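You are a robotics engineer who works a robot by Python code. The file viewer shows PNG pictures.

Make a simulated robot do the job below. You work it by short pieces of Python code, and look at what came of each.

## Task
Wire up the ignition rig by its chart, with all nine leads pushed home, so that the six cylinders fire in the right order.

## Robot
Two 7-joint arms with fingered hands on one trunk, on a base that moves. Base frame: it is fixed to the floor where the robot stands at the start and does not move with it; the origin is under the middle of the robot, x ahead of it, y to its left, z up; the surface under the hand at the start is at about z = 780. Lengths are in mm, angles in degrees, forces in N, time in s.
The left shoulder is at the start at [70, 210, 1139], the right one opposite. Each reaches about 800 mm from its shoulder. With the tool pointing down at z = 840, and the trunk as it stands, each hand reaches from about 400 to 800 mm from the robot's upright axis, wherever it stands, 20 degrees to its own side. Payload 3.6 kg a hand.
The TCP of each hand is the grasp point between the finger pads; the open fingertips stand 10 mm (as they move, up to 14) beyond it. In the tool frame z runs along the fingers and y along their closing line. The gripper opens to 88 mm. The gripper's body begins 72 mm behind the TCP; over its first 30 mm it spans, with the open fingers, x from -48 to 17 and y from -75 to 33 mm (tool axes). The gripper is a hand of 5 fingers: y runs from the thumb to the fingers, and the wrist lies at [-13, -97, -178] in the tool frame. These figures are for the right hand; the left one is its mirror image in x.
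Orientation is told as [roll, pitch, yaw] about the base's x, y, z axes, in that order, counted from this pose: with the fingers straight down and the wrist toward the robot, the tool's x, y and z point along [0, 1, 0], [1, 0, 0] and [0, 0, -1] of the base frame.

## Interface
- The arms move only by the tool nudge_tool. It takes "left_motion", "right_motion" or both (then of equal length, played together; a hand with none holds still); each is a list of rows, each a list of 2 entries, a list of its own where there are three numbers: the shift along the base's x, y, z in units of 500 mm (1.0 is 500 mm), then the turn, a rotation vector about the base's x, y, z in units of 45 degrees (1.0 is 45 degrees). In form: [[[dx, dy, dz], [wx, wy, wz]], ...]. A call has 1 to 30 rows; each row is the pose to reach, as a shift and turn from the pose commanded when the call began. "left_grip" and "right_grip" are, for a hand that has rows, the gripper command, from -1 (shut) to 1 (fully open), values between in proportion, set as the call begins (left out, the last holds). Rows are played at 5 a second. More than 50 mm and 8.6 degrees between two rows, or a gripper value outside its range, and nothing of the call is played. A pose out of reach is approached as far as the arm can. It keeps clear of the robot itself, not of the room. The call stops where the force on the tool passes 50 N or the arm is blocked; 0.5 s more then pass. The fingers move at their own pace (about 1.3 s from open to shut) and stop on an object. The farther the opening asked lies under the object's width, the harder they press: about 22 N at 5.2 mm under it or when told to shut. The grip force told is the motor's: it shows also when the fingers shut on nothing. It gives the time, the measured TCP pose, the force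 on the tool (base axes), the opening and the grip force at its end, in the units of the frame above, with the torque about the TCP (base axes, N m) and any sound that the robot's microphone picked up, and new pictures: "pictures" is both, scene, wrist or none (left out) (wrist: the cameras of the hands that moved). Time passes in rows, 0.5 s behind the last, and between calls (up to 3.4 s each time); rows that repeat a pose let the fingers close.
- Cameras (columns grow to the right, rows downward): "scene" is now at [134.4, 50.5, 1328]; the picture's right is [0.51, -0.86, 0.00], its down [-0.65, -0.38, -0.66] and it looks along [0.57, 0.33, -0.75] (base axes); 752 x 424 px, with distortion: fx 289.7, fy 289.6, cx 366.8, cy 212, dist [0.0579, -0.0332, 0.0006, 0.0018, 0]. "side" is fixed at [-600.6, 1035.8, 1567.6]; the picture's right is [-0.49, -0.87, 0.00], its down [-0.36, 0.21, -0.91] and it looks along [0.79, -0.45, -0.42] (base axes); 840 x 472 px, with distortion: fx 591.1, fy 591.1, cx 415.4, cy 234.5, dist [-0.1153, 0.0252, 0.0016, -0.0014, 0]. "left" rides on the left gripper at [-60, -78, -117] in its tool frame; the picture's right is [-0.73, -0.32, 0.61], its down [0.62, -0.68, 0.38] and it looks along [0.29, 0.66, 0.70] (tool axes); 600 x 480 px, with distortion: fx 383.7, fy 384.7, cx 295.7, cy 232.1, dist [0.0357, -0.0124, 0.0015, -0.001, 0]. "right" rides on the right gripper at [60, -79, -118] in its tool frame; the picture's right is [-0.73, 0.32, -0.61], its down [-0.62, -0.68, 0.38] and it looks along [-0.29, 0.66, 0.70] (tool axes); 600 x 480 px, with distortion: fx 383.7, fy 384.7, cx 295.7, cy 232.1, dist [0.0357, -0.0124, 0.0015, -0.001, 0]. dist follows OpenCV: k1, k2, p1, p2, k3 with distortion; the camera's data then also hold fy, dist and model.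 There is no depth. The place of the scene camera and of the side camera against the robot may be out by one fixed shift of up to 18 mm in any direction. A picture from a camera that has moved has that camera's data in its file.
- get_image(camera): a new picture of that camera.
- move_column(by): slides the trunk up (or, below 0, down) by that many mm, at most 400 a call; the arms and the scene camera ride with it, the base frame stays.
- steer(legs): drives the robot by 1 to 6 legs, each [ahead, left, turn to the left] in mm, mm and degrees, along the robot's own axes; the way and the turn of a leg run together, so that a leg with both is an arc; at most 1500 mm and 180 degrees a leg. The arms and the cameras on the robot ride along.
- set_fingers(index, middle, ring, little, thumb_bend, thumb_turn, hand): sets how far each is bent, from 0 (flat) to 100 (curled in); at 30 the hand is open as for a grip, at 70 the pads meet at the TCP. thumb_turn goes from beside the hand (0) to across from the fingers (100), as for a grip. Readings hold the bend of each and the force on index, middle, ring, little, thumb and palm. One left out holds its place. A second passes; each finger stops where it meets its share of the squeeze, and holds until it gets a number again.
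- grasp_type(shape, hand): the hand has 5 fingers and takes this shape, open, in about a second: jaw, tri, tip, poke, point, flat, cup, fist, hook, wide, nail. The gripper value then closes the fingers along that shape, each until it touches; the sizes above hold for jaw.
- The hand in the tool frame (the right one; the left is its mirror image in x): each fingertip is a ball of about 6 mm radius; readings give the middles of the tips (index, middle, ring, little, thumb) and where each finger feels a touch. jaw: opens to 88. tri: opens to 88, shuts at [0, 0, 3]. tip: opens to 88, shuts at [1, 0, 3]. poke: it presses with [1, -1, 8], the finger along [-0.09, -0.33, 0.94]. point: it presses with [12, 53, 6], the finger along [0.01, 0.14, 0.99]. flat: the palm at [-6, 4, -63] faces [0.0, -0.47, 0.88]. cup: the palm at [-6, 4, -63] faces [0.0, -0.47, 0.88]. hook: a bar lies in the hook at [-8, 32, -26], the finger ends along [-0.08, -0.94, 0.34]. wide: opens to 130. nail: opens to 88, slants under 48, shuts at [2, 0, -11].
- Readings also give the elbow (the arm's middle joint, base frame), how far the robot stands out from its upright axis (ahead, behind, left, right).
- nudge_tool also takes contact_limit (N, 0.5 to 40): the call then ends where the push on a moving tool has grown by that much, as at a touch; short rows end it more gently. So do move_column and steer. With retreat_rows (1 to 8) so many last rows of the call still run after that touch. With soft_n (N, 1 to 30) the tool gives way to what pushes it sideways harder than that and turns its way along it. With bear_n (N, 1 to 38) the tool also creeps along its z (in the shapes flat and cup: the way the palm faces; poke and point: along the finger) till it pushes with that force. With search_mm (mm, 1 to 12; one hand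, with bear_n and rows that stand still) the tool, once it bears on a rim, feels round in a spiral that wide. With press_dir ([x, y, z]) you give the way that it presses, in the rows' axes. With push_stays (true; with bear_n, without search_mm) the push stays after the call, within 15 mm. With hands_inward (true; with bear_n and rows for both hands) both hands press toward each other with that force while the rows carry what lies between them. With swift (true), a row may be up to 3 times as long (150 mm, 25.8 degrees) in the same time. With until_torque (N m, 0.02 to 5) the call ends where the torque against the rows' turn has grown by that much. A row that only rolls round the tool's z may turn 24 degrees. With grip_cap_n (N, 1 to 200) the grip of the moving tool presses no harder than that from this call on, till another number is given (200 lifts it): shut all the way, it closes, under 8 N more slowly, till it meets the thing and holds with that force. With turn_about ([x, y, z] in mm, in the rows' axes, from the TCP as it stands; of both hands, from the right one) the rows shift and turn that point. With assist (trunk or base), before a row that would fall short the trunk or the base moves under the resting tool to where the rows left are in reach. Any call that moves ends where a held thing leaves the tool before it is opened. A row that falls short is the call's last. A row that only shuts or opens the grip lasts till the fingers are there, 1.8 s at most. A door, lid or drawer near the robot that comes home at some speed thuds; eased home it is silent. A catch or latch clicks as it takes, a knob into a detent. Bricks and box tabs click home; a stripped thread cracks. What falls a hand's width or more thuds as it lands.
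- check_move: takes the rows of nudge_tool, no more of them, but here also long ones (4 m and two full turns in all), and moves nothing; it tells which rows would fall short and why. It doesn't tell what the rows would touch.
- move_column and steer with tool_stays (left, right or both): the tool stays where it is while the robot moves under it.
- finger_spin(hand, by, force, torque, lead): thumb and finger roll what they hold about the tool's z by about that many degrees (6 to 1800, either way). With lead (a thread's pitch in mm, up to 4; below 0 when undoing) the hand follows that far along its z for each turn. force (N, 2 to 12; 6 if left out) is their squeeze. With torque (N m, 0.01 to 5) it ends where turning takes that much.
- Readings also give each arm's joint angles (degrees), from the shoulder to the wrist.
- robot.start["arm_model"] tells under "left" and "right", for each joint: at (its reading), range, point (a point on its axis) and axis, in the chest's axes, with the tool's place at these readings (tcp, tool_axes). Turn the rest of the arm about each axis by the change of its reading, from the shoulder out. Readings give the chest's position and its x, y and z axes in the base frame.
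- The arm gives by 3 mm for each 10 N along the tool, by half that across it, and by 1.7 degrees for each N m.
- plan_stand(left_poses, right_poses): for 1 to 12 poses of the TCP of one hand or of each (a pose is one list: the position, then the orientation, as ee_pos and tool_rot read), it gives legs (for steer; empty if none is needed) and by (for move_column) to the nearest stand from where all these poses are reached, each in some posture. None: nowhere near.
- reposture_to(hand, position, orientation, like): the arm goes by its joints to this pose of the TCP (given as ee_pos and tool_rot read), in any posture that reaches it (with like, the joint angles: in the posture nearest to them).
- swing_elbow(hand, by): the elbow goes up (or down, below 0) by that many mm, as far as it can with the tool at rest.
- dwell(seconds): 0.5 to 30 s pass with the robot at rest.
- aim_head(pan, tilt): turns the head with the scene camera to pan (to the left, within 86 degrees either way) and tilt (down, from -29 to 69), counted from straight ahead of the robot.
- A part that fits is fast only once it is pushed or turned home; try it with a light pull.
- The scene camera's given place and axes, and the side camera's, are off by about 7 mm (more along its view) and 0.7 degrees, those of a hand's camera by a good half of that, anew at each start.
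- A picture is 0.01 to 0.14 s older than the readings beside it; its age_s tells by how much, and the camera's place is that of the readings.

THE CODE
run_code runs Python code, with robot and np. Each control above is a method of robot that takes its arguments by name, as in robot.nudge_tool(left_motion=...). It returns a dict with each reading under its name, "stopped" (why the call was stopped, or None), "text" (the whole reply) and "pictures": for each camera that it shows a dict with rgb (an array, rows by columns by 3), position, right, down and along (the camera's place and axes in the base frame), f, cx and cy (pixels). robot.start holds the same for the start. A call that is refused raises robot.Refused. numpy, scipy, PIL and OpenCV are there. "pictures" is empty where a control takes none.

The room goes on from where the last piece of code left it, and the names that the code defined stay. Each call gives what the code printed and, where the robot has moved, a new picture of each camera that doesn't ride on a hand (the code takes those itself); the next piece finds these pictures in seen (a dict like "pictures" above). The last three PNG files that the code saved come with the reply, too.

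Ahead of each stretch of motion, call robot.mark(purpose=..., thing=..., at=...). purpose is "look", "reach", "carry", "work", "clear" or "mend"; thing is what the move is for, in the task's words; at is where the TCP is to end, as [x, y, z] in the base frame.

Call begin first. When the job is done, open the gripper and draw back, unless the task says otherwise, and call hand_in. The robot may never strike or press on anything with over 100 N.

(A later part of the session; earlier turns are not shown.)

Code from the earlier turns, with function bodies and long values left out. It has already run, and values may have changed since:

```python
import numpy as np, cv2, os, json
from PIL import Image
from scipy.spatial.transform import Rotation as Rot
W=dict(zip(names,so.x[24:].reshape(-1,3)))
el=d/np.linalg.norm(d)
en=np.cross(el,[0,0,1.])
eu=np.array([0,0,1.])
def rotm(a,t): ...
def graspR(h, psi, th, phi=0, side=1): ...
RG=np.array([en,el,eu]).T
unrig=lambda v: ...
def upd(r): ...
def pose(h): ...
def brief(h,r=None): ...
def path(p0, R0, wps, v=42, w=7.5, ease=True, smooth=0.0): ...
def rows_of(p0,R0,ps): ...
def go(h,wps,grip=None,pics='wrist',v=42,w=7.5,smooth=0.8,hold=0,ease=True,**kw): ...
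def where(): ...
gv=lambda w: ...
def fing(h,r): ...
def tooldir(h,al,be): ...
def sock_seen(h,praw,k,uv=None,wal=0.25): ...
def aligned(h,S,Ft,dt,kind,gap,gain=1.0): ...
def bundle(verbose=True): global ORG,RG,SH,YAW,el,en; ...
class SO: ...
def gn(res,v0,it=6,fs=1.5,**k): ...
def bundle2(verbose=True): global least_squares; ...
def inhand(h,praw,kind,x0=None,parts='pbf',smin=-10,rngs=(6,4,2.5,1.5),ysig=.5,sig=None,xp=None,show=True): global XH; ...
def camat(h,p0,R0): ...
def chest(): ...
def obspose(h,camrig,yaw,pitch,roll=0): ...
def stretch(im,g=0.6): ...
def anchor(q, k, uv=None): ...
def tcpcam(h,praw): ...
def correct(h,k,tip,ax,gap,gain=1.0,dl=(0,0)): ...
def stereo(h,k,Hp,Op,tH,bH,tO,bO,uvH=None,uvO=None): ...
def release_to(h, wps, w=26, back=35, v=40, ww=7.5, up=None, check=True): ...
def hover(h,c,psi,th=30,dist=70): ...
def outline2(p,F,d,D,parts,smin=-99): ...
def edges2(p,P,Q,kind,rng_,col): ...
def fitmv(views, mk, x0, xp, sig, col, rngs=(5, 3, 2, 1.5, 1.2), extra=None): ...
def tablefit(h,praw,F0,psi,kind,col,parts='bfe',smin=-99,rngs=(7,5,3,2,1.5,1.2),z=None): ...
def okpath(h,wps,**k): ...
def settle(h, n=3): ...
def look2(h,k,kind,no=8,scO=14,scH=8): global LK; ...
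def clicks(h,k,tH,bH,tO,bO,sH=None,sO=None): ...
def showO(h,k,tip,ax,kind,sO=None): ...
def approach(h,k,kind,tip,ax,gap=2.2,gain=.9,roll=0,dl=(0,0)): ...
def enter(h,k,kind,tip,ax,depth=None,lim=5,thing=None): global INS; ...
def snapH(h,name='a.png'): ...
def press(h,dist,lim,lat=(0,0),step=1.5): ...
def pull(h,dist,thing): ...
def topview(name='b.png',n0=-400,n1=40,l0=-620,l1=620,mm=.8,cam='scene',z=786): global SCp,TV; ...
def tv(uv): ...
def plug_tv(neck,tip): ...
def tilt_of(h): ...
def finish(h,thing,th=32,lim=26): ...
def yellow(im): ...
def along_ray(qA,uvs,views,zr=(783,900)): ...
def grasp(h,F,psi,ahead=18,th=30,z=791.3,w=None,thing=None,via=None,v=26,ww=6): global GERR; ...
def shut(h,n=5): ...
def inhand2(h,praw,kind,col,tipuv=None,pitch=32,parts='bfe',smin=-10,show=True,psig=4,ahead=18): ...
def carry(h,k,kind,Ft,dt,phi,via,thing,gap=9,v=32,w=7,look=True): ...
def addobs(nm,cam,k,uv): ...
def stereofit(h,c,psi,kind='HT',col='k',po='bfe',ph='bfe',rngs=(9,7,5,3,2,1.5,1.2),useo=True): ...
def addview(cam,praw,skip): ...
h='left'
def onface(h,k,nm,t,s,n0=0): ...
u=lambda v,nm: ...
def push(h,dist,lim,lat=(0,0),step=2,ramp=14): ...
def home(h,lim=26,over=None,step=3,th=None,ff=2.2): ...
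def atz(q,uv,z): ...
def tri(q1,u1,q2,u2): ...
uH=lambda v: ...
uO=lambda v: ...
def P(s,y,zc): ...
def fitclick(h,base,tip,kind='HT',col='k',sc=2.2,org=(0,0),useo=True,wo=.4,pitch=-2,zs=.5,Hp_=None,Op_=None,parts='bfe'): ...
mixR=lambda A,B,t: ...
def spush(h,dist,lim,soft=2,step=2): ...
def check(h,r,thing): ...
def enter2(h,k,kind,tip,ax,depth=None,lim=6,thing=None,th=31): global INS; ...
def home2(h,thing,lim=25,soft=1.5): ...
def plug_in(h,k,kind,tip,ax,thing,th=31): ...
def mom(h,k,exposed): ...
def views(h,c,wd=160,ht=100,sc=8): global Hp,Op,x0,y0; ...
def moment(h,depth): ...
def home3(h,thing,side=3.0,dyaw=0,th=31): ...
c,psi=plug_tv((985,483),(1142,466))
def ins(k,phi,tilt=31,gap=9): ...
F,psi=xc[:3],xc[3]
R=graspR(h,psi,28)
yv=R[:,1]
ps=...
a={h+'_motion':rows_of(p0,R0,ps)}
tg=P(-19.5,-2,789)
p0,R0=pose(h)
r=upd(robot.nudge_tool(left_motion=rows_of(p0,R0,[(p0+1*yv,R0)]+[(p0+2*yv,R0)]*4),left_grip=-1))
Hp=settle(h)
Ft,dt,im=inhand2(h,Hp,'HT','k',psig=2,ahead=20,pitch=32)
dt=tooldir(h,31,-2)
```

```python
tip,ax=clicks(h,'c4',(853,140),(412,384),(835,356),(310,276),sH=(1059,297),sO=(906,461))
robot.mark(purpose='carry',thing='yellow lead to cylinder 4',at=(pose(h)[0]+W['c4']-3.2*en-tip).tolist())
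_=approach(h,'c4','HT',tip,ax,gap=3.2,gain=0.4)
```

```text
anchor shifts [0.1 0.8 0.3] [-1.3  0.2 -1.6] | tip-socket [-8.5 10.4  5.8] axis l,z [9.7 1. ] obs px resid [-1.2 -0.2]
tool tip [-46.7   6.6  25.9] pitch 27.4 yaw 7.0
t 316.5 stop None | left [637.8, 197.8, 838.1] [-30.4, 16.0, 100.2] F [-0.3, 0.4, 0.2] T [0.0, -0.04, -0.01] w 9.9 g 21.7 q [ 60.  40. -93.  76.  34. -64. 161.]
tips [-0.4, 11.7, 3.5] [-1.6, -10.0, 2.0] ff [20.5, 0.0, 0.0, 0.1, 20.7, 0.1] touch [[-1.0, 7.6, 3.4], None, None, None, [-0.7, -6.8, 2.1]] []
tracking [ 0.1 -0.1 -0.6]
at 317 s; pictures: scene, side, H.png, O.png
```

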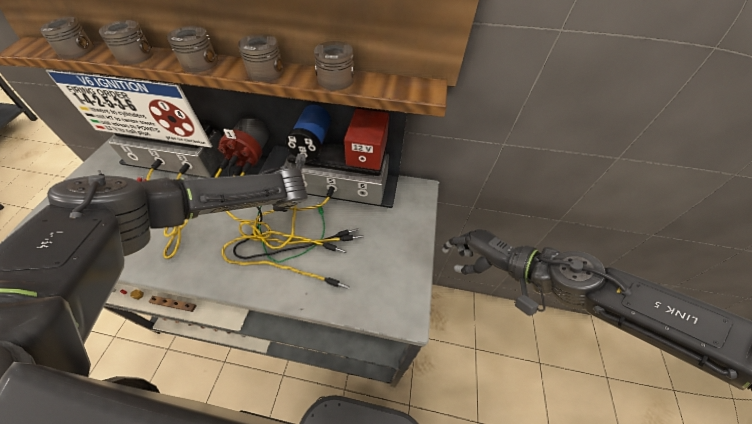

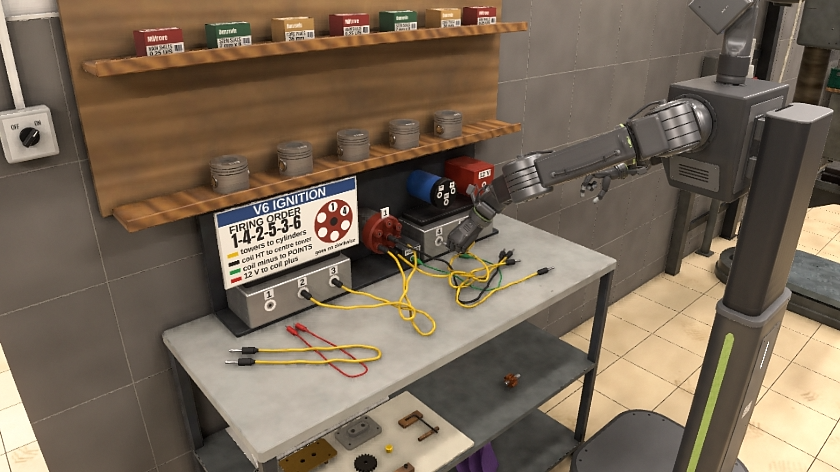

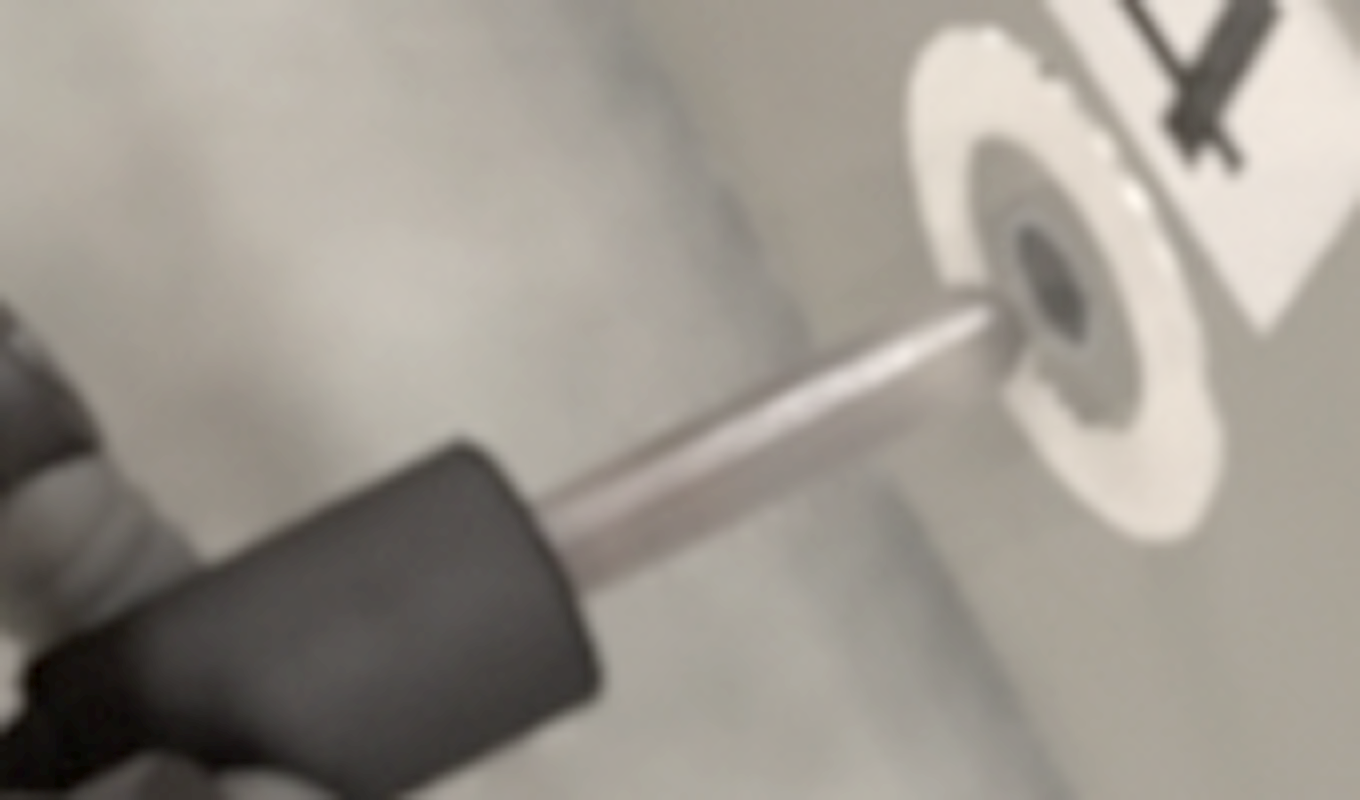

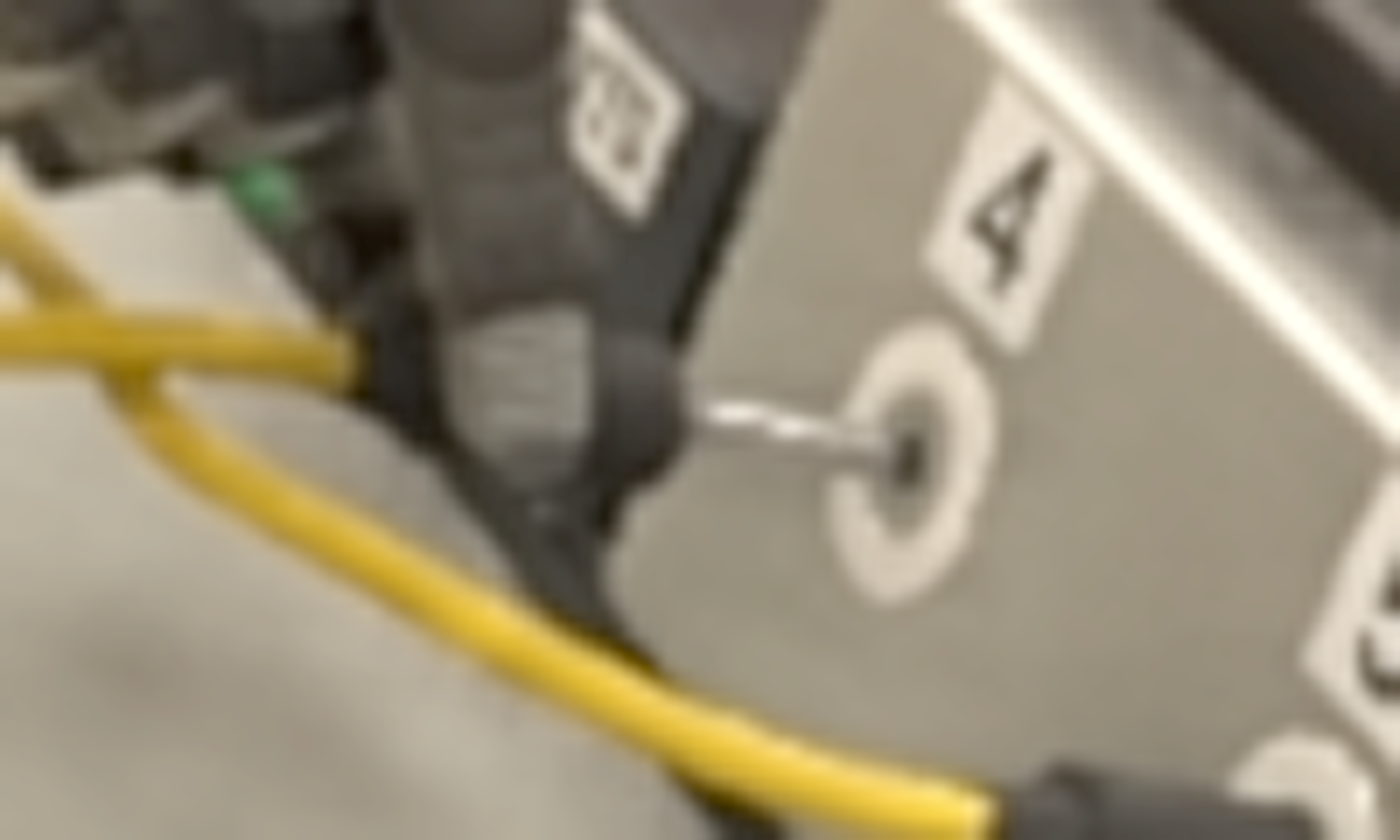

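```python
tip,ax=clicks(h,'c4',(1020,315),(565,552),(885,450),(358,362),sH=(1051,286),sO=(906,461))
```

```text
anchor shifts [0.8 1.3 0.7] [-1.2  0.2 -1.6] | tip-socket [-2.8 -1.2  1.2] axis l,z [4.5 1.8] obs px resid [0.5 0.1]
tool tip [-46.7   4.5  25.3] pitch 27.0 yaw 5.1
at 317 s; pictures: none, as the robot has not moved
```

```python
def plug_in(h,k,kind,tip,ax,thing,th=31,dyaw=5,side=3.2):
    r=enter2(h,k,kind,tip,ax,thing=thing,th=th,lim=7)
    if INS['depth']<(8 if kind=='HT' else 4): snapH(h); print('NOT ENTERED'); return r
    return home3(h,thing.replace(' into ',' at '),side=side,dyaw=dyaw,th=th)
r=plug_in(h,'c4','HT',tip,ax,'yellow lead into cylinder 4',th=30,dyaw=5)
```

```text
t 318.9 stop stopped in row 9 (left hand): the force on the tool changed by as much as was asked; the commanded pose now lies on the row's line, as far along as the tool got | left [644.9, 205.6, 838.9] [-30.1, 15.8, 100.5] F [-4.5, 0.4, -1.3] T [0.0, -0.01, 0.03] w 9.6 g 21.7 q [ 60.  39. -93.  73.  35. -63. 159.]
tips [-1.5, 10.9, 3.0] [4.3, -9.0, 1.1] ff [20.3, 0.0, 0.0, 0.0, 20.7, 0.1] touch [[0.3, 7.6, 2.5], None, None, None, [3.2, -6.4, 1.5]] []
depth 5.9 to home [24.1 -0.8 -0.2] F rig [-4.3  1.3 -1.3] tilt 30
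NOT ENTERED
at 319 s; pictures: scene, side, a.png
```

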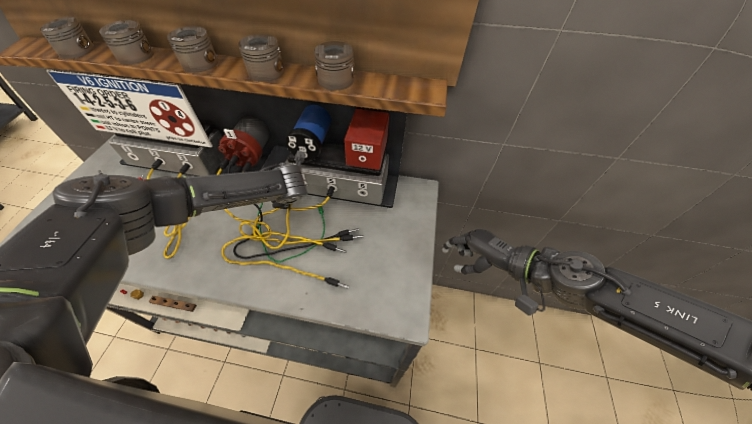

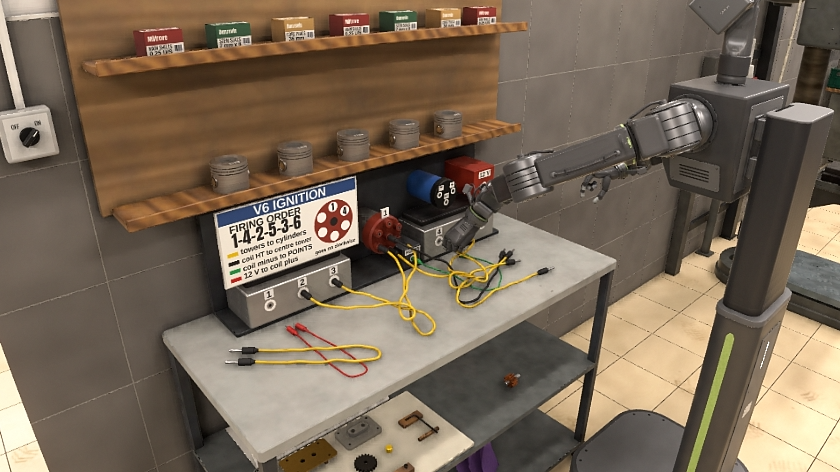

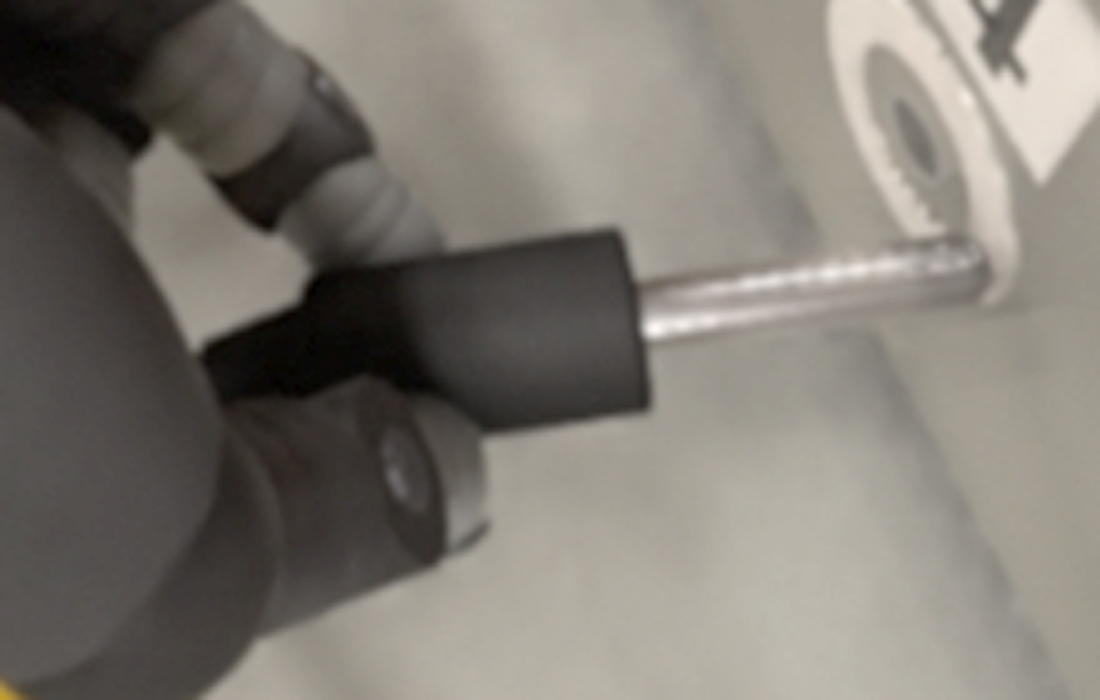

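```python
p0,R0=pose(h); tg=INS['p0']+1.0*el-1.0*eu-1*en
robot.mark(purpose='mend',thing='yellow lead at cylinder 4',at=tg.tolist())
ps=[(p0-5*en,R0),(p0+(tg-p0)*.8-1*en,R0),(tg-1*en,R0),(tg-1*en,R0)]
r=upd(robot.nudge_tool(left_motion=rows_of(p0,R0,ps))); brief(h); fing(h,r)
_=look2(h,'c4','HT')
```

```text
t 320.2 stop None | left [637.3, 196.8, 837.2] [-30.1, 15.7, 100.0] F [-0.1, 0.0, 0.0] T [-0.01, -0.01, 0.04] w 9.7 g 22.1 q [ 60.  40. -93.  76.  33. -64. 160.]
tips [-0.9, 9.7, 3.0] [-5.8, -10.1, 1.9] ff [19.2, 0.0, 0.0, 0.0, 19.3, 0.1] touch [[-0.8, 7.6, 2.5], None, None, None, [-5.5, -7.0, 2.5]] []
at 320 s; pictures: scene, side, H.png, O.png
```

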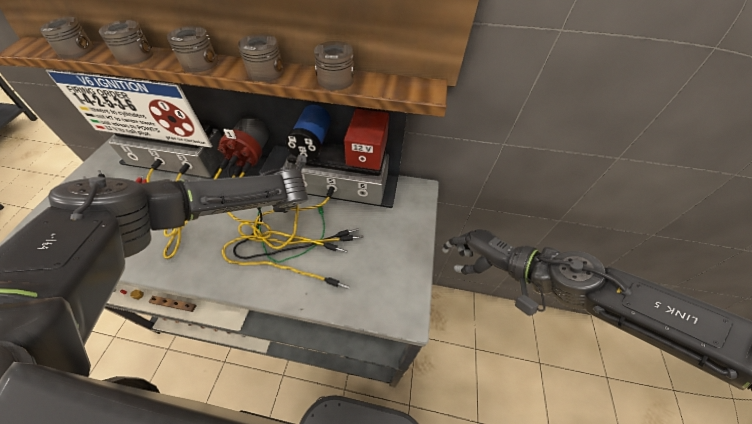

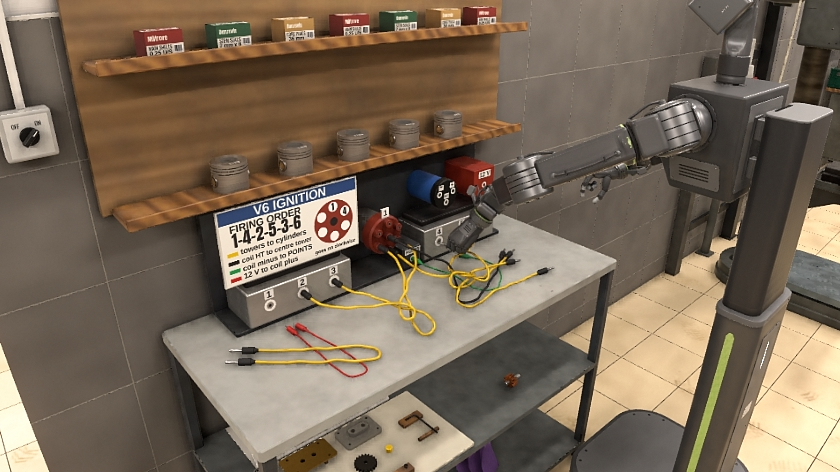

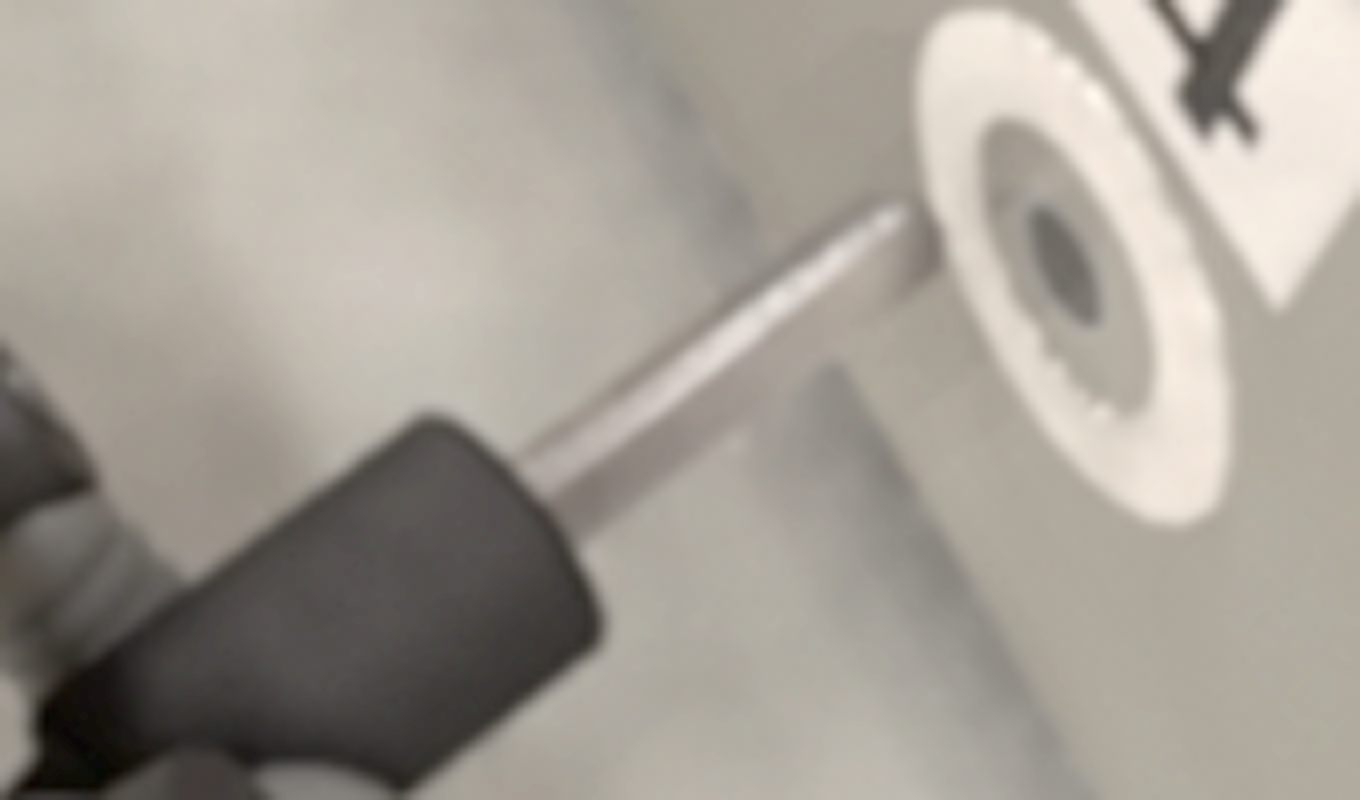

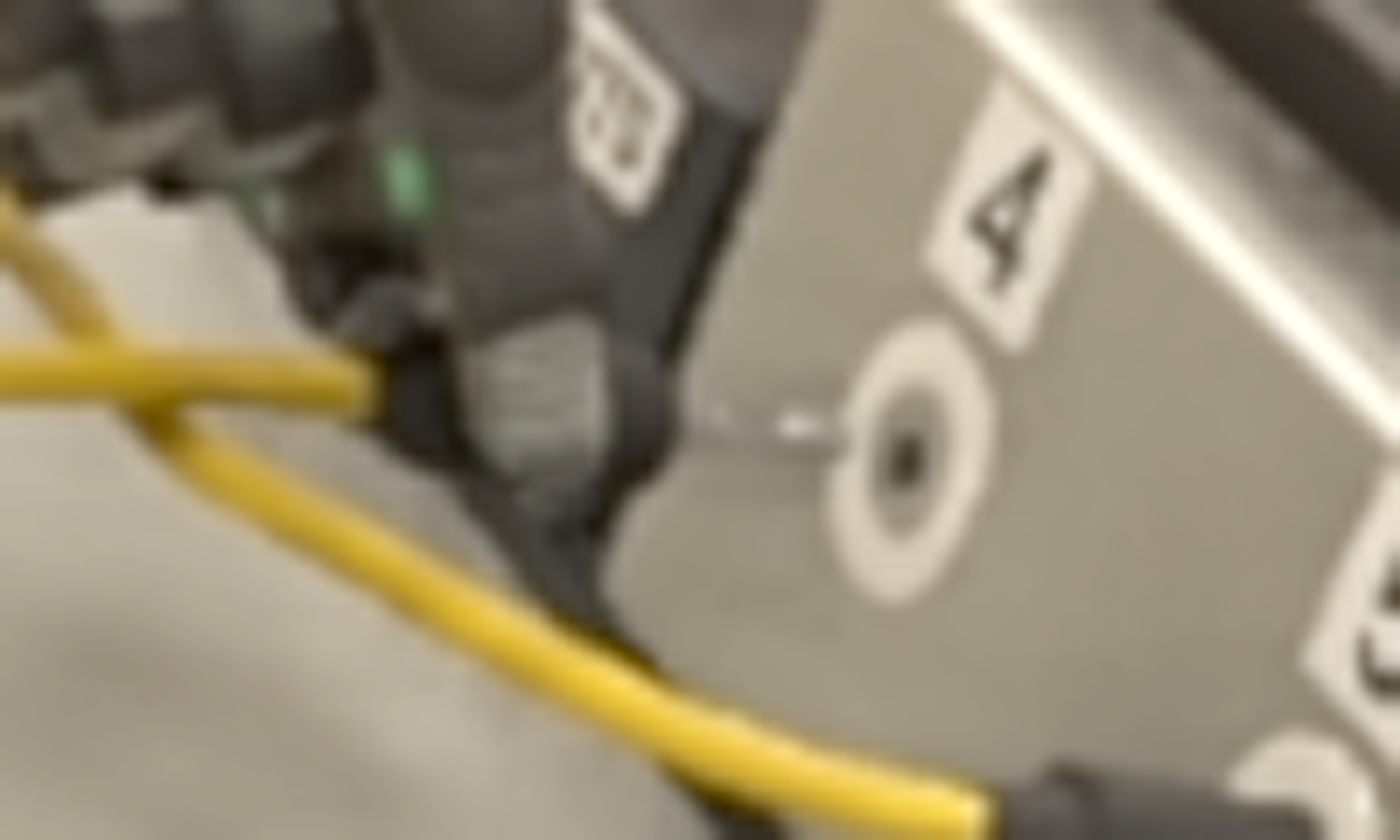

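```python
tip,ax=clicks(h,'c4',(930,207),(550,505),(850,434),(378,383),sH=(1065,266),sO=(906,461))
robot.mark(purpose='mend',thing='yellow lead at cylinder 4',at=(pose(h)[0]+W['c4']-2*en-tip).tolist())
_=approach(h,'c4','HT',tip,ax,gap=2.0,gain=0.3,dl=(.7,0))
```

```text
anchor shifts [-0.4  0.8  0.1] [-1.2  0.2 -1.6] | tip-socket [-4.4  6.5 -1. ] axis l,z [15.1 -0.1] obs px resid [-0.5 -0. ]
tool tip [-47.8  13.6  23.4] pitch 25.5 yaw 16.2
t 321.3 stop None | left [638.5, 195.6, 837.3] [-30.1, 16.2, 95.9] F [-0.3, -0.5, -0.2] T [0.03, 0.01, 0.04] w 10.1 g 21.6 q [ 60.  41. -93.  76.  33. -62. 157.]
tips [-0.9, 9.7, 3.0] [-4.6, -10.0, 2.1] ff [21.1, 0.0, 0.0, 0.0, 21.3, 0.1] touch [[-1.3, 8.0, 3.3], None, None, None, [-3.7, -6.8, 2.2]] []
tracking [-0.6  0.1 -0.9]
at 322 s; pictures: scene, side, H.png, O.png
```

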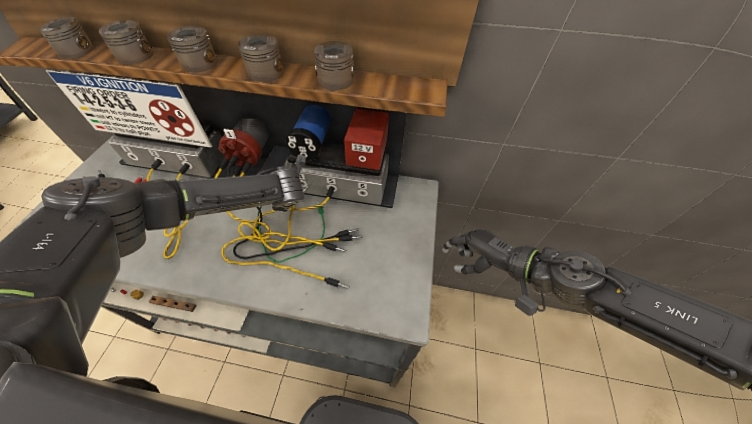

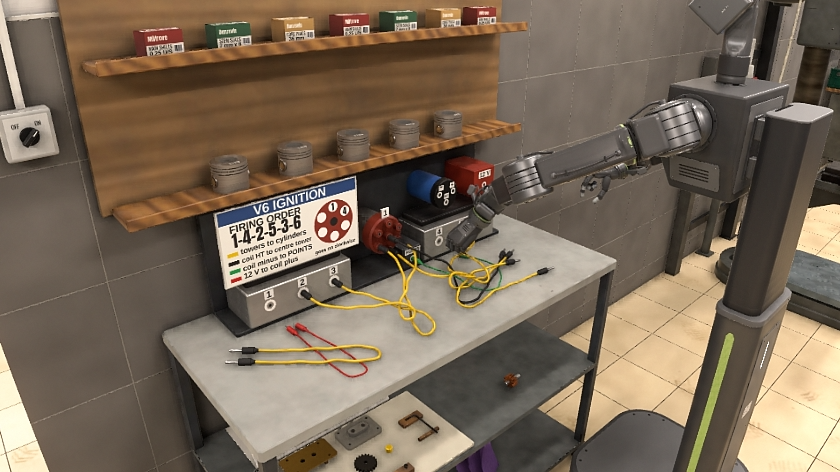

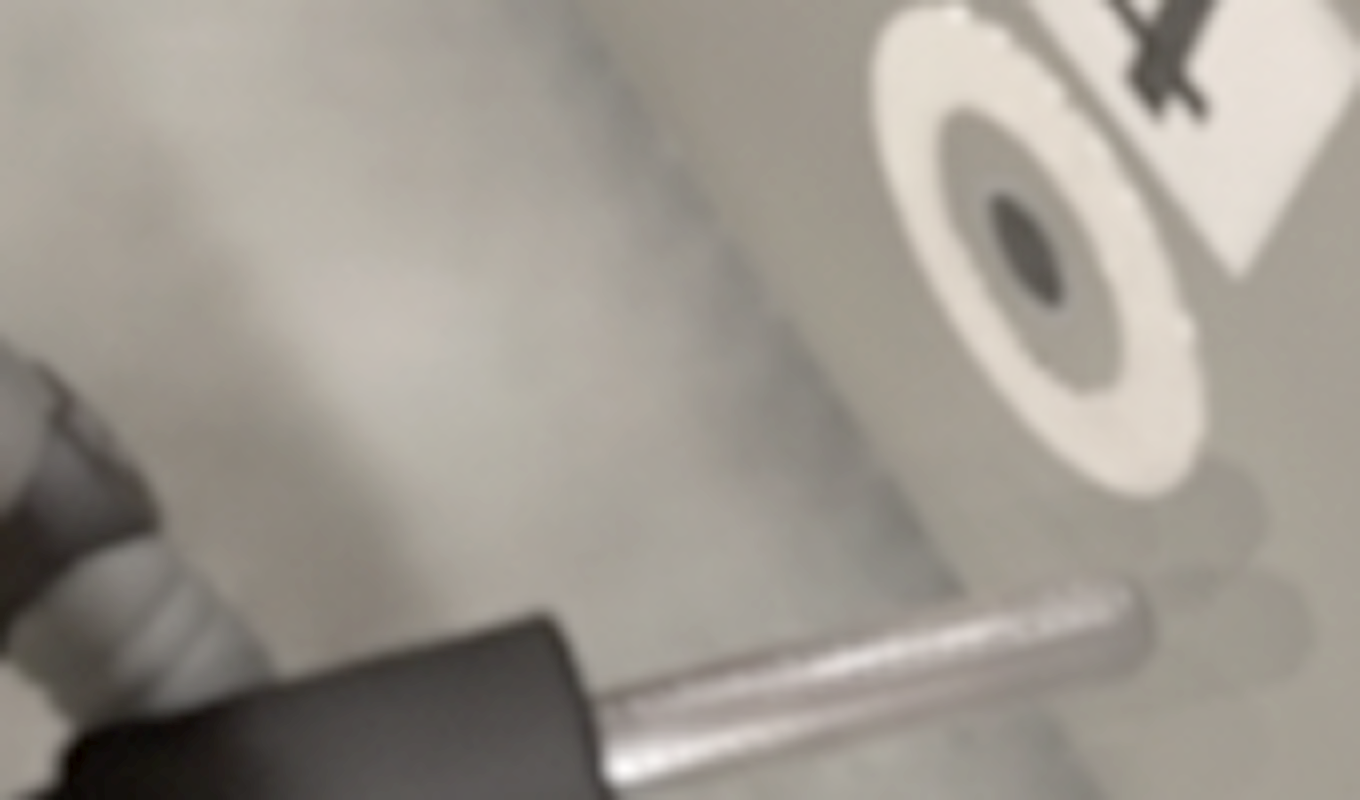

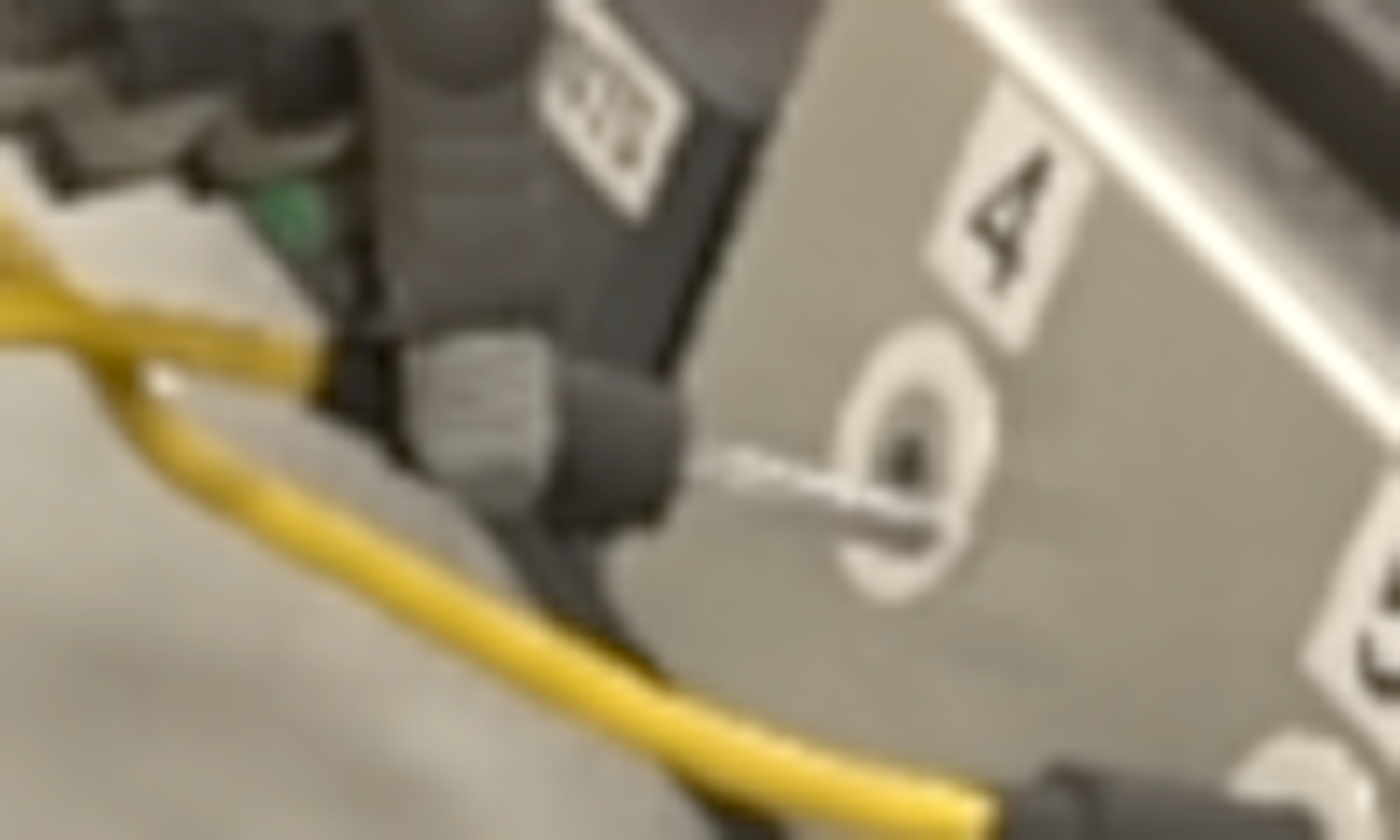

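```python
ims=[]
for i in range(6):
    r=upd(robot.dwell(seconds=0.5)); print(r['time_s'],r['left_fingertips'][0],r['left_fingertips'][4],r['left_bend'],r['left_finger forces'])
    p=robot.get_image(camera='left')['pictures']['left']; ims.append(cv2.resize(p['rgb'][210:370,250:470],None,fx=2,fy=2,interpolation=cv2.INTER_CUBIC))
Image.fromarray(np.vstack([np.hstack(ims[:3]),np.hstack(ims[3:])])).save('a.png')
```

```text
322.5 [-0.9, 9.7, 3.0] [1.9, -11.6, 2.3] [67.0, 100.0, 100.0, 100.0, 65.0, 100.0] [20.7, 0.1, 0.1, 0.1, 21.0, 0.1]
323.0 [-0.9, 9.7, 3.0] [0.8, -10.8, 2.5] [66.0, 100.0, 100.0, 100.0, 65.0, 100.0] [20.2, 0.0, 0.1, 0.0, 20.5, 0.0]
323.6 [-0.9, 9.7, 3.0] [0.4, -10.9, 1.7] [66.0, 100.0, 100.0, 100.0, 65.0, 100.0] [20.2, 0.0, 0.0, 0.1, 20.5, 0.1]
324.1 [-0.9, 9.7, 3.0] [-0.8, -10.7, 1.5] [66.0, 100.0, 100.0, 100.0, 65.0, 100.0] [20.4, 0.1, 0.1, 0.1, 20.6, 0.0]
324.7 [-0.9, 9.7, 3.0] [-0.8, -10.7, 1.5] [66.0, 100.0, 100.0, 100.0, 65.0, 100.0] [20.3, 0.1, 0.0, 0.0, 20.5, 0.1]
325.2 [-0.9, 9.7, 3.0] [-0.8, -10.7, 1.5] [66.0, 100.0, 100.0, 100.0, 65.0, 100.0] [20.3, 0.0, 0.0, 0.0, 20.5, 0.1]
at 325 s; pictures: scene, side, a.png
```

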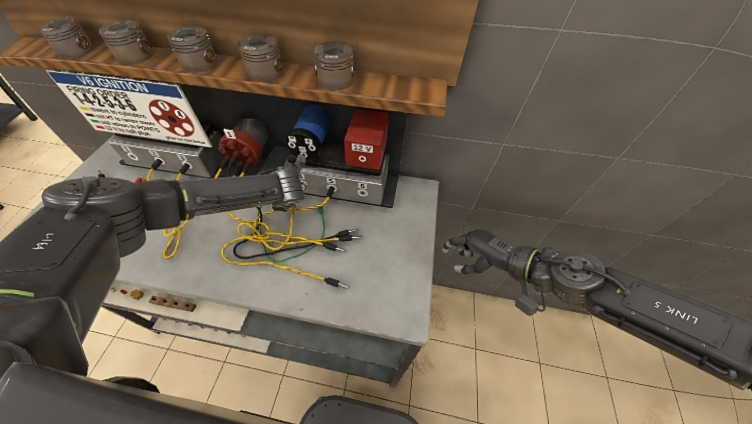

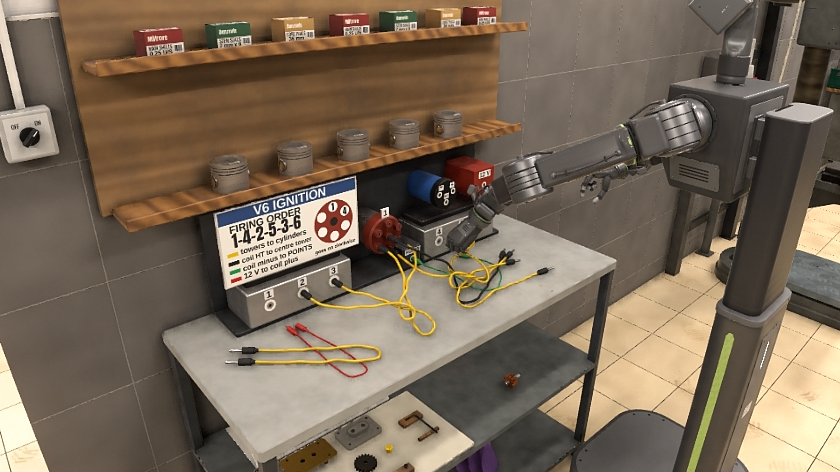

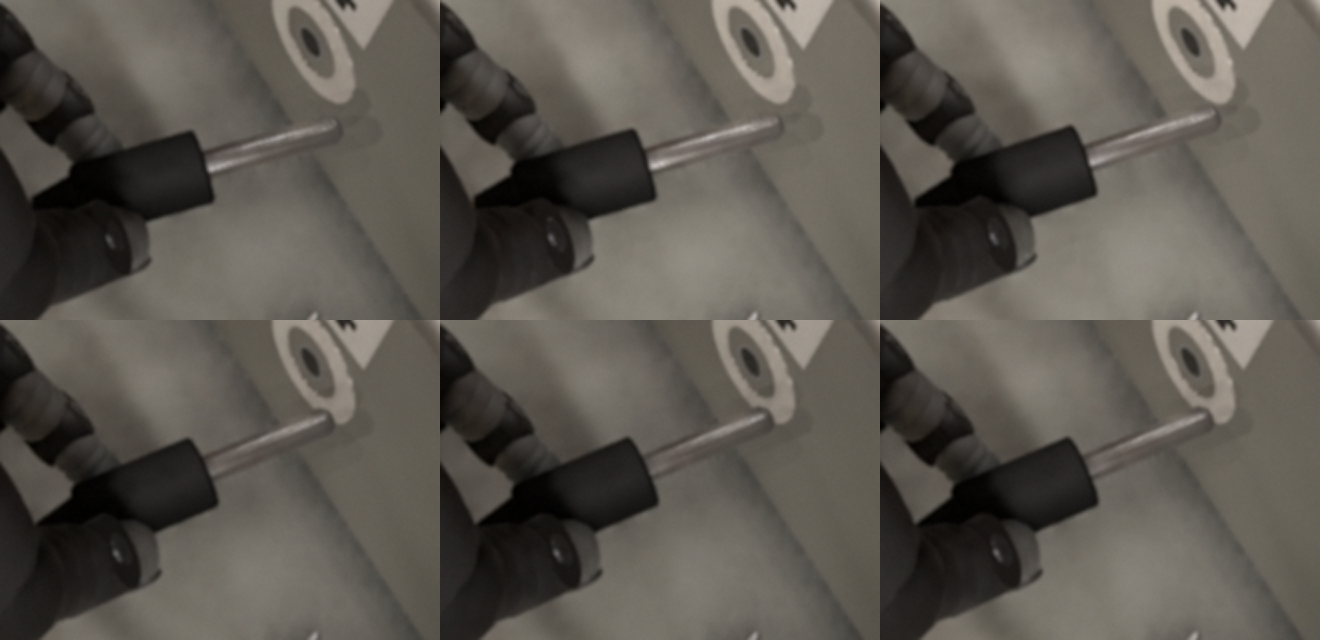

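```python
_=look2(h,'c4','HT')
```

```text
at 325 s; pictures: H.png, O.png
```

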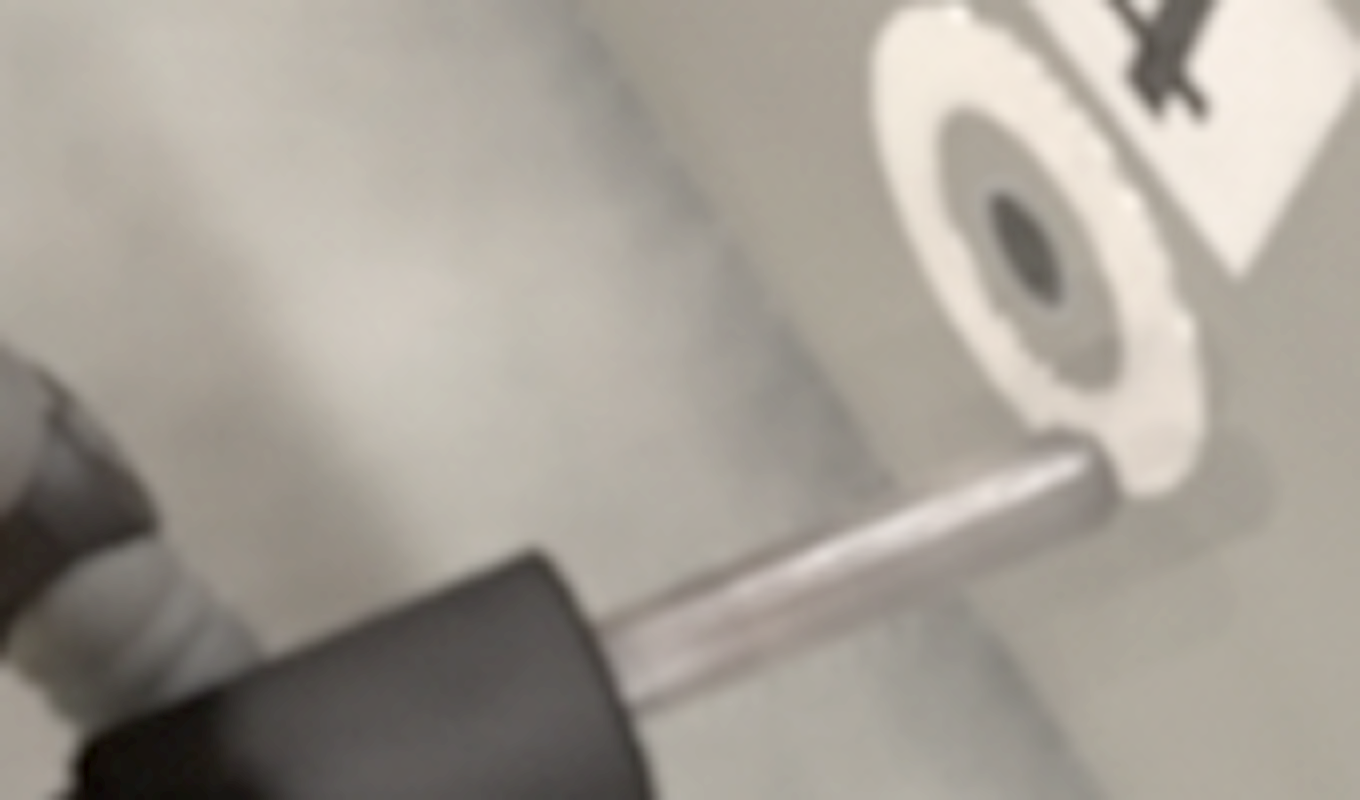

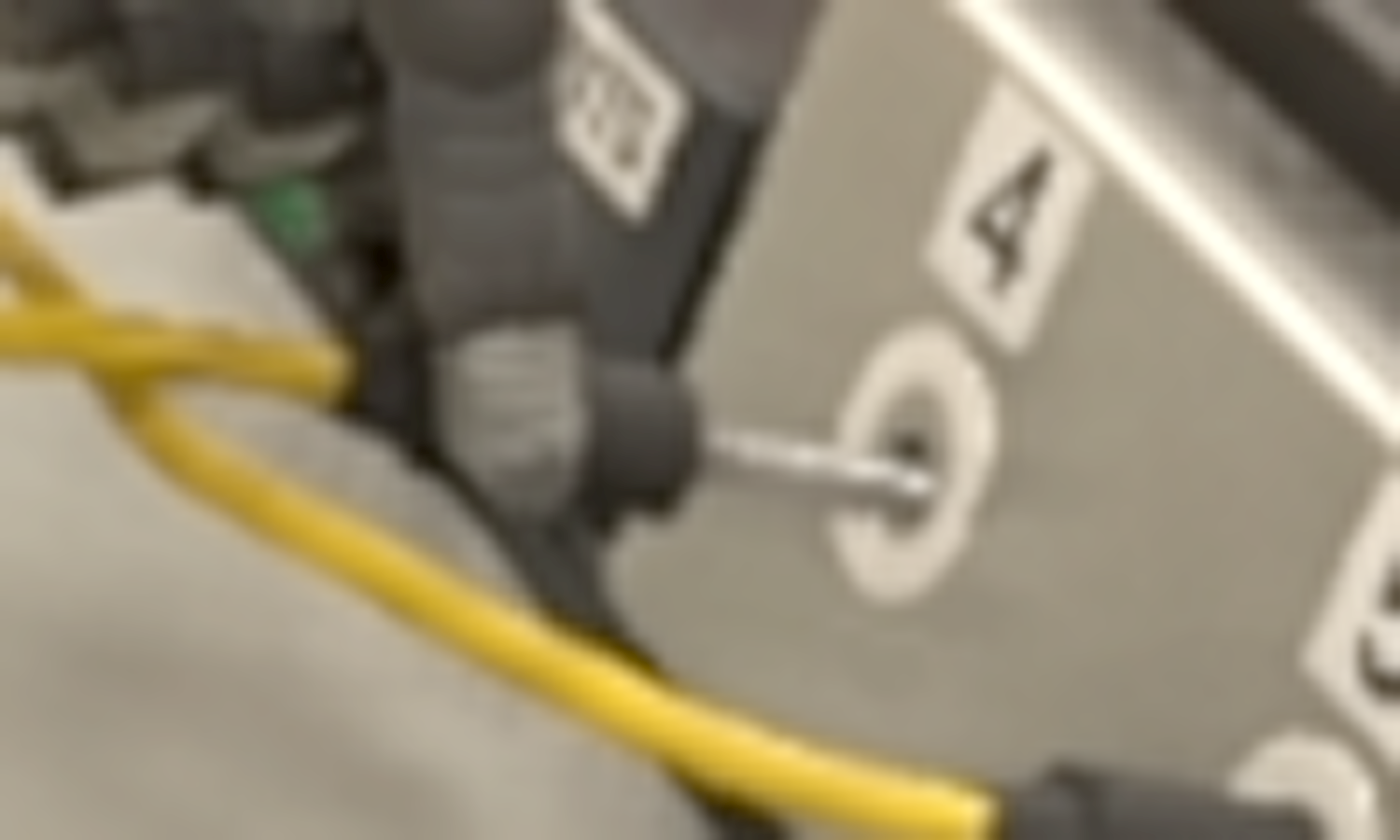

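```python
tip,ax=clicks(h,'c4',(1113,465),(622,668),(932,491),(352,377),sH=(1026,250),sO=(906,461))
def approach(h,k,kind,tip,ax,gap=2.5,gain=.5,roll=0,dl=(0,0),hold=2):
    p0,R0=pose(h); dR=rotm(en,np.radians(roll))@Rot.from_rotvec(gain*np.cross(ax,en)).as_matrix(); tgt=W[k]-gap*en+dl[0]*el+dl[1]*eu
    pa,Ra=tgt+dR@(p0-tip),dR@R0
    r=go(h,[(pa,Ra)],v=4,w=3,hold=hold,pics='none'); fing(h,r); print('tracking',RG.T@(pose(h)[0]-pa))
    return look2(h,k,kind)
robot.mark(purpose='mend',thing='yellow lead at cylinder 4',at=(pose(h)[0]+W['c4']-2*en-tip).tolist())
_=approach(h,'c4','HT',tip,ax,gap=2.2,gain=1.0,dl=(.6,0),hold=3)
```

```text
anchor shifts [0.6 0.6 0.4] [-1.2  0.2 -1.6] | tip-socket [ -4.  -13.4   2.4] axis l,z [-5.8  4.2] obs px resid [0.2 0. ]
tool tip [-46.6  -1.2  24. ] pitch 26.1 yaw -1.3
t 326.6 stop None | left [636.5, 205.5, 839.0] [-25.9, 15.9, 102.3] F [0.1, 0.0, -0.2] T [0.02, 0.0, 0.03] w 9.6 g 21.8 q [ 60.  39. -91.  72.  38. -66. 155.]
tips [-0.9, 9.7, 3.0] [-0.8, -10.7, 1.5] ff [20.3, 0.0, 0.1, 0.1, 20.5, 0.1] touch [[-1.5, 8.3, 2.6], None, None, None, [-0.5, -6.8, 1.6]] []
tracking [-1.4  1.5  0.2]
at 327 s; pictures: scene, side, H.png, O.png
```

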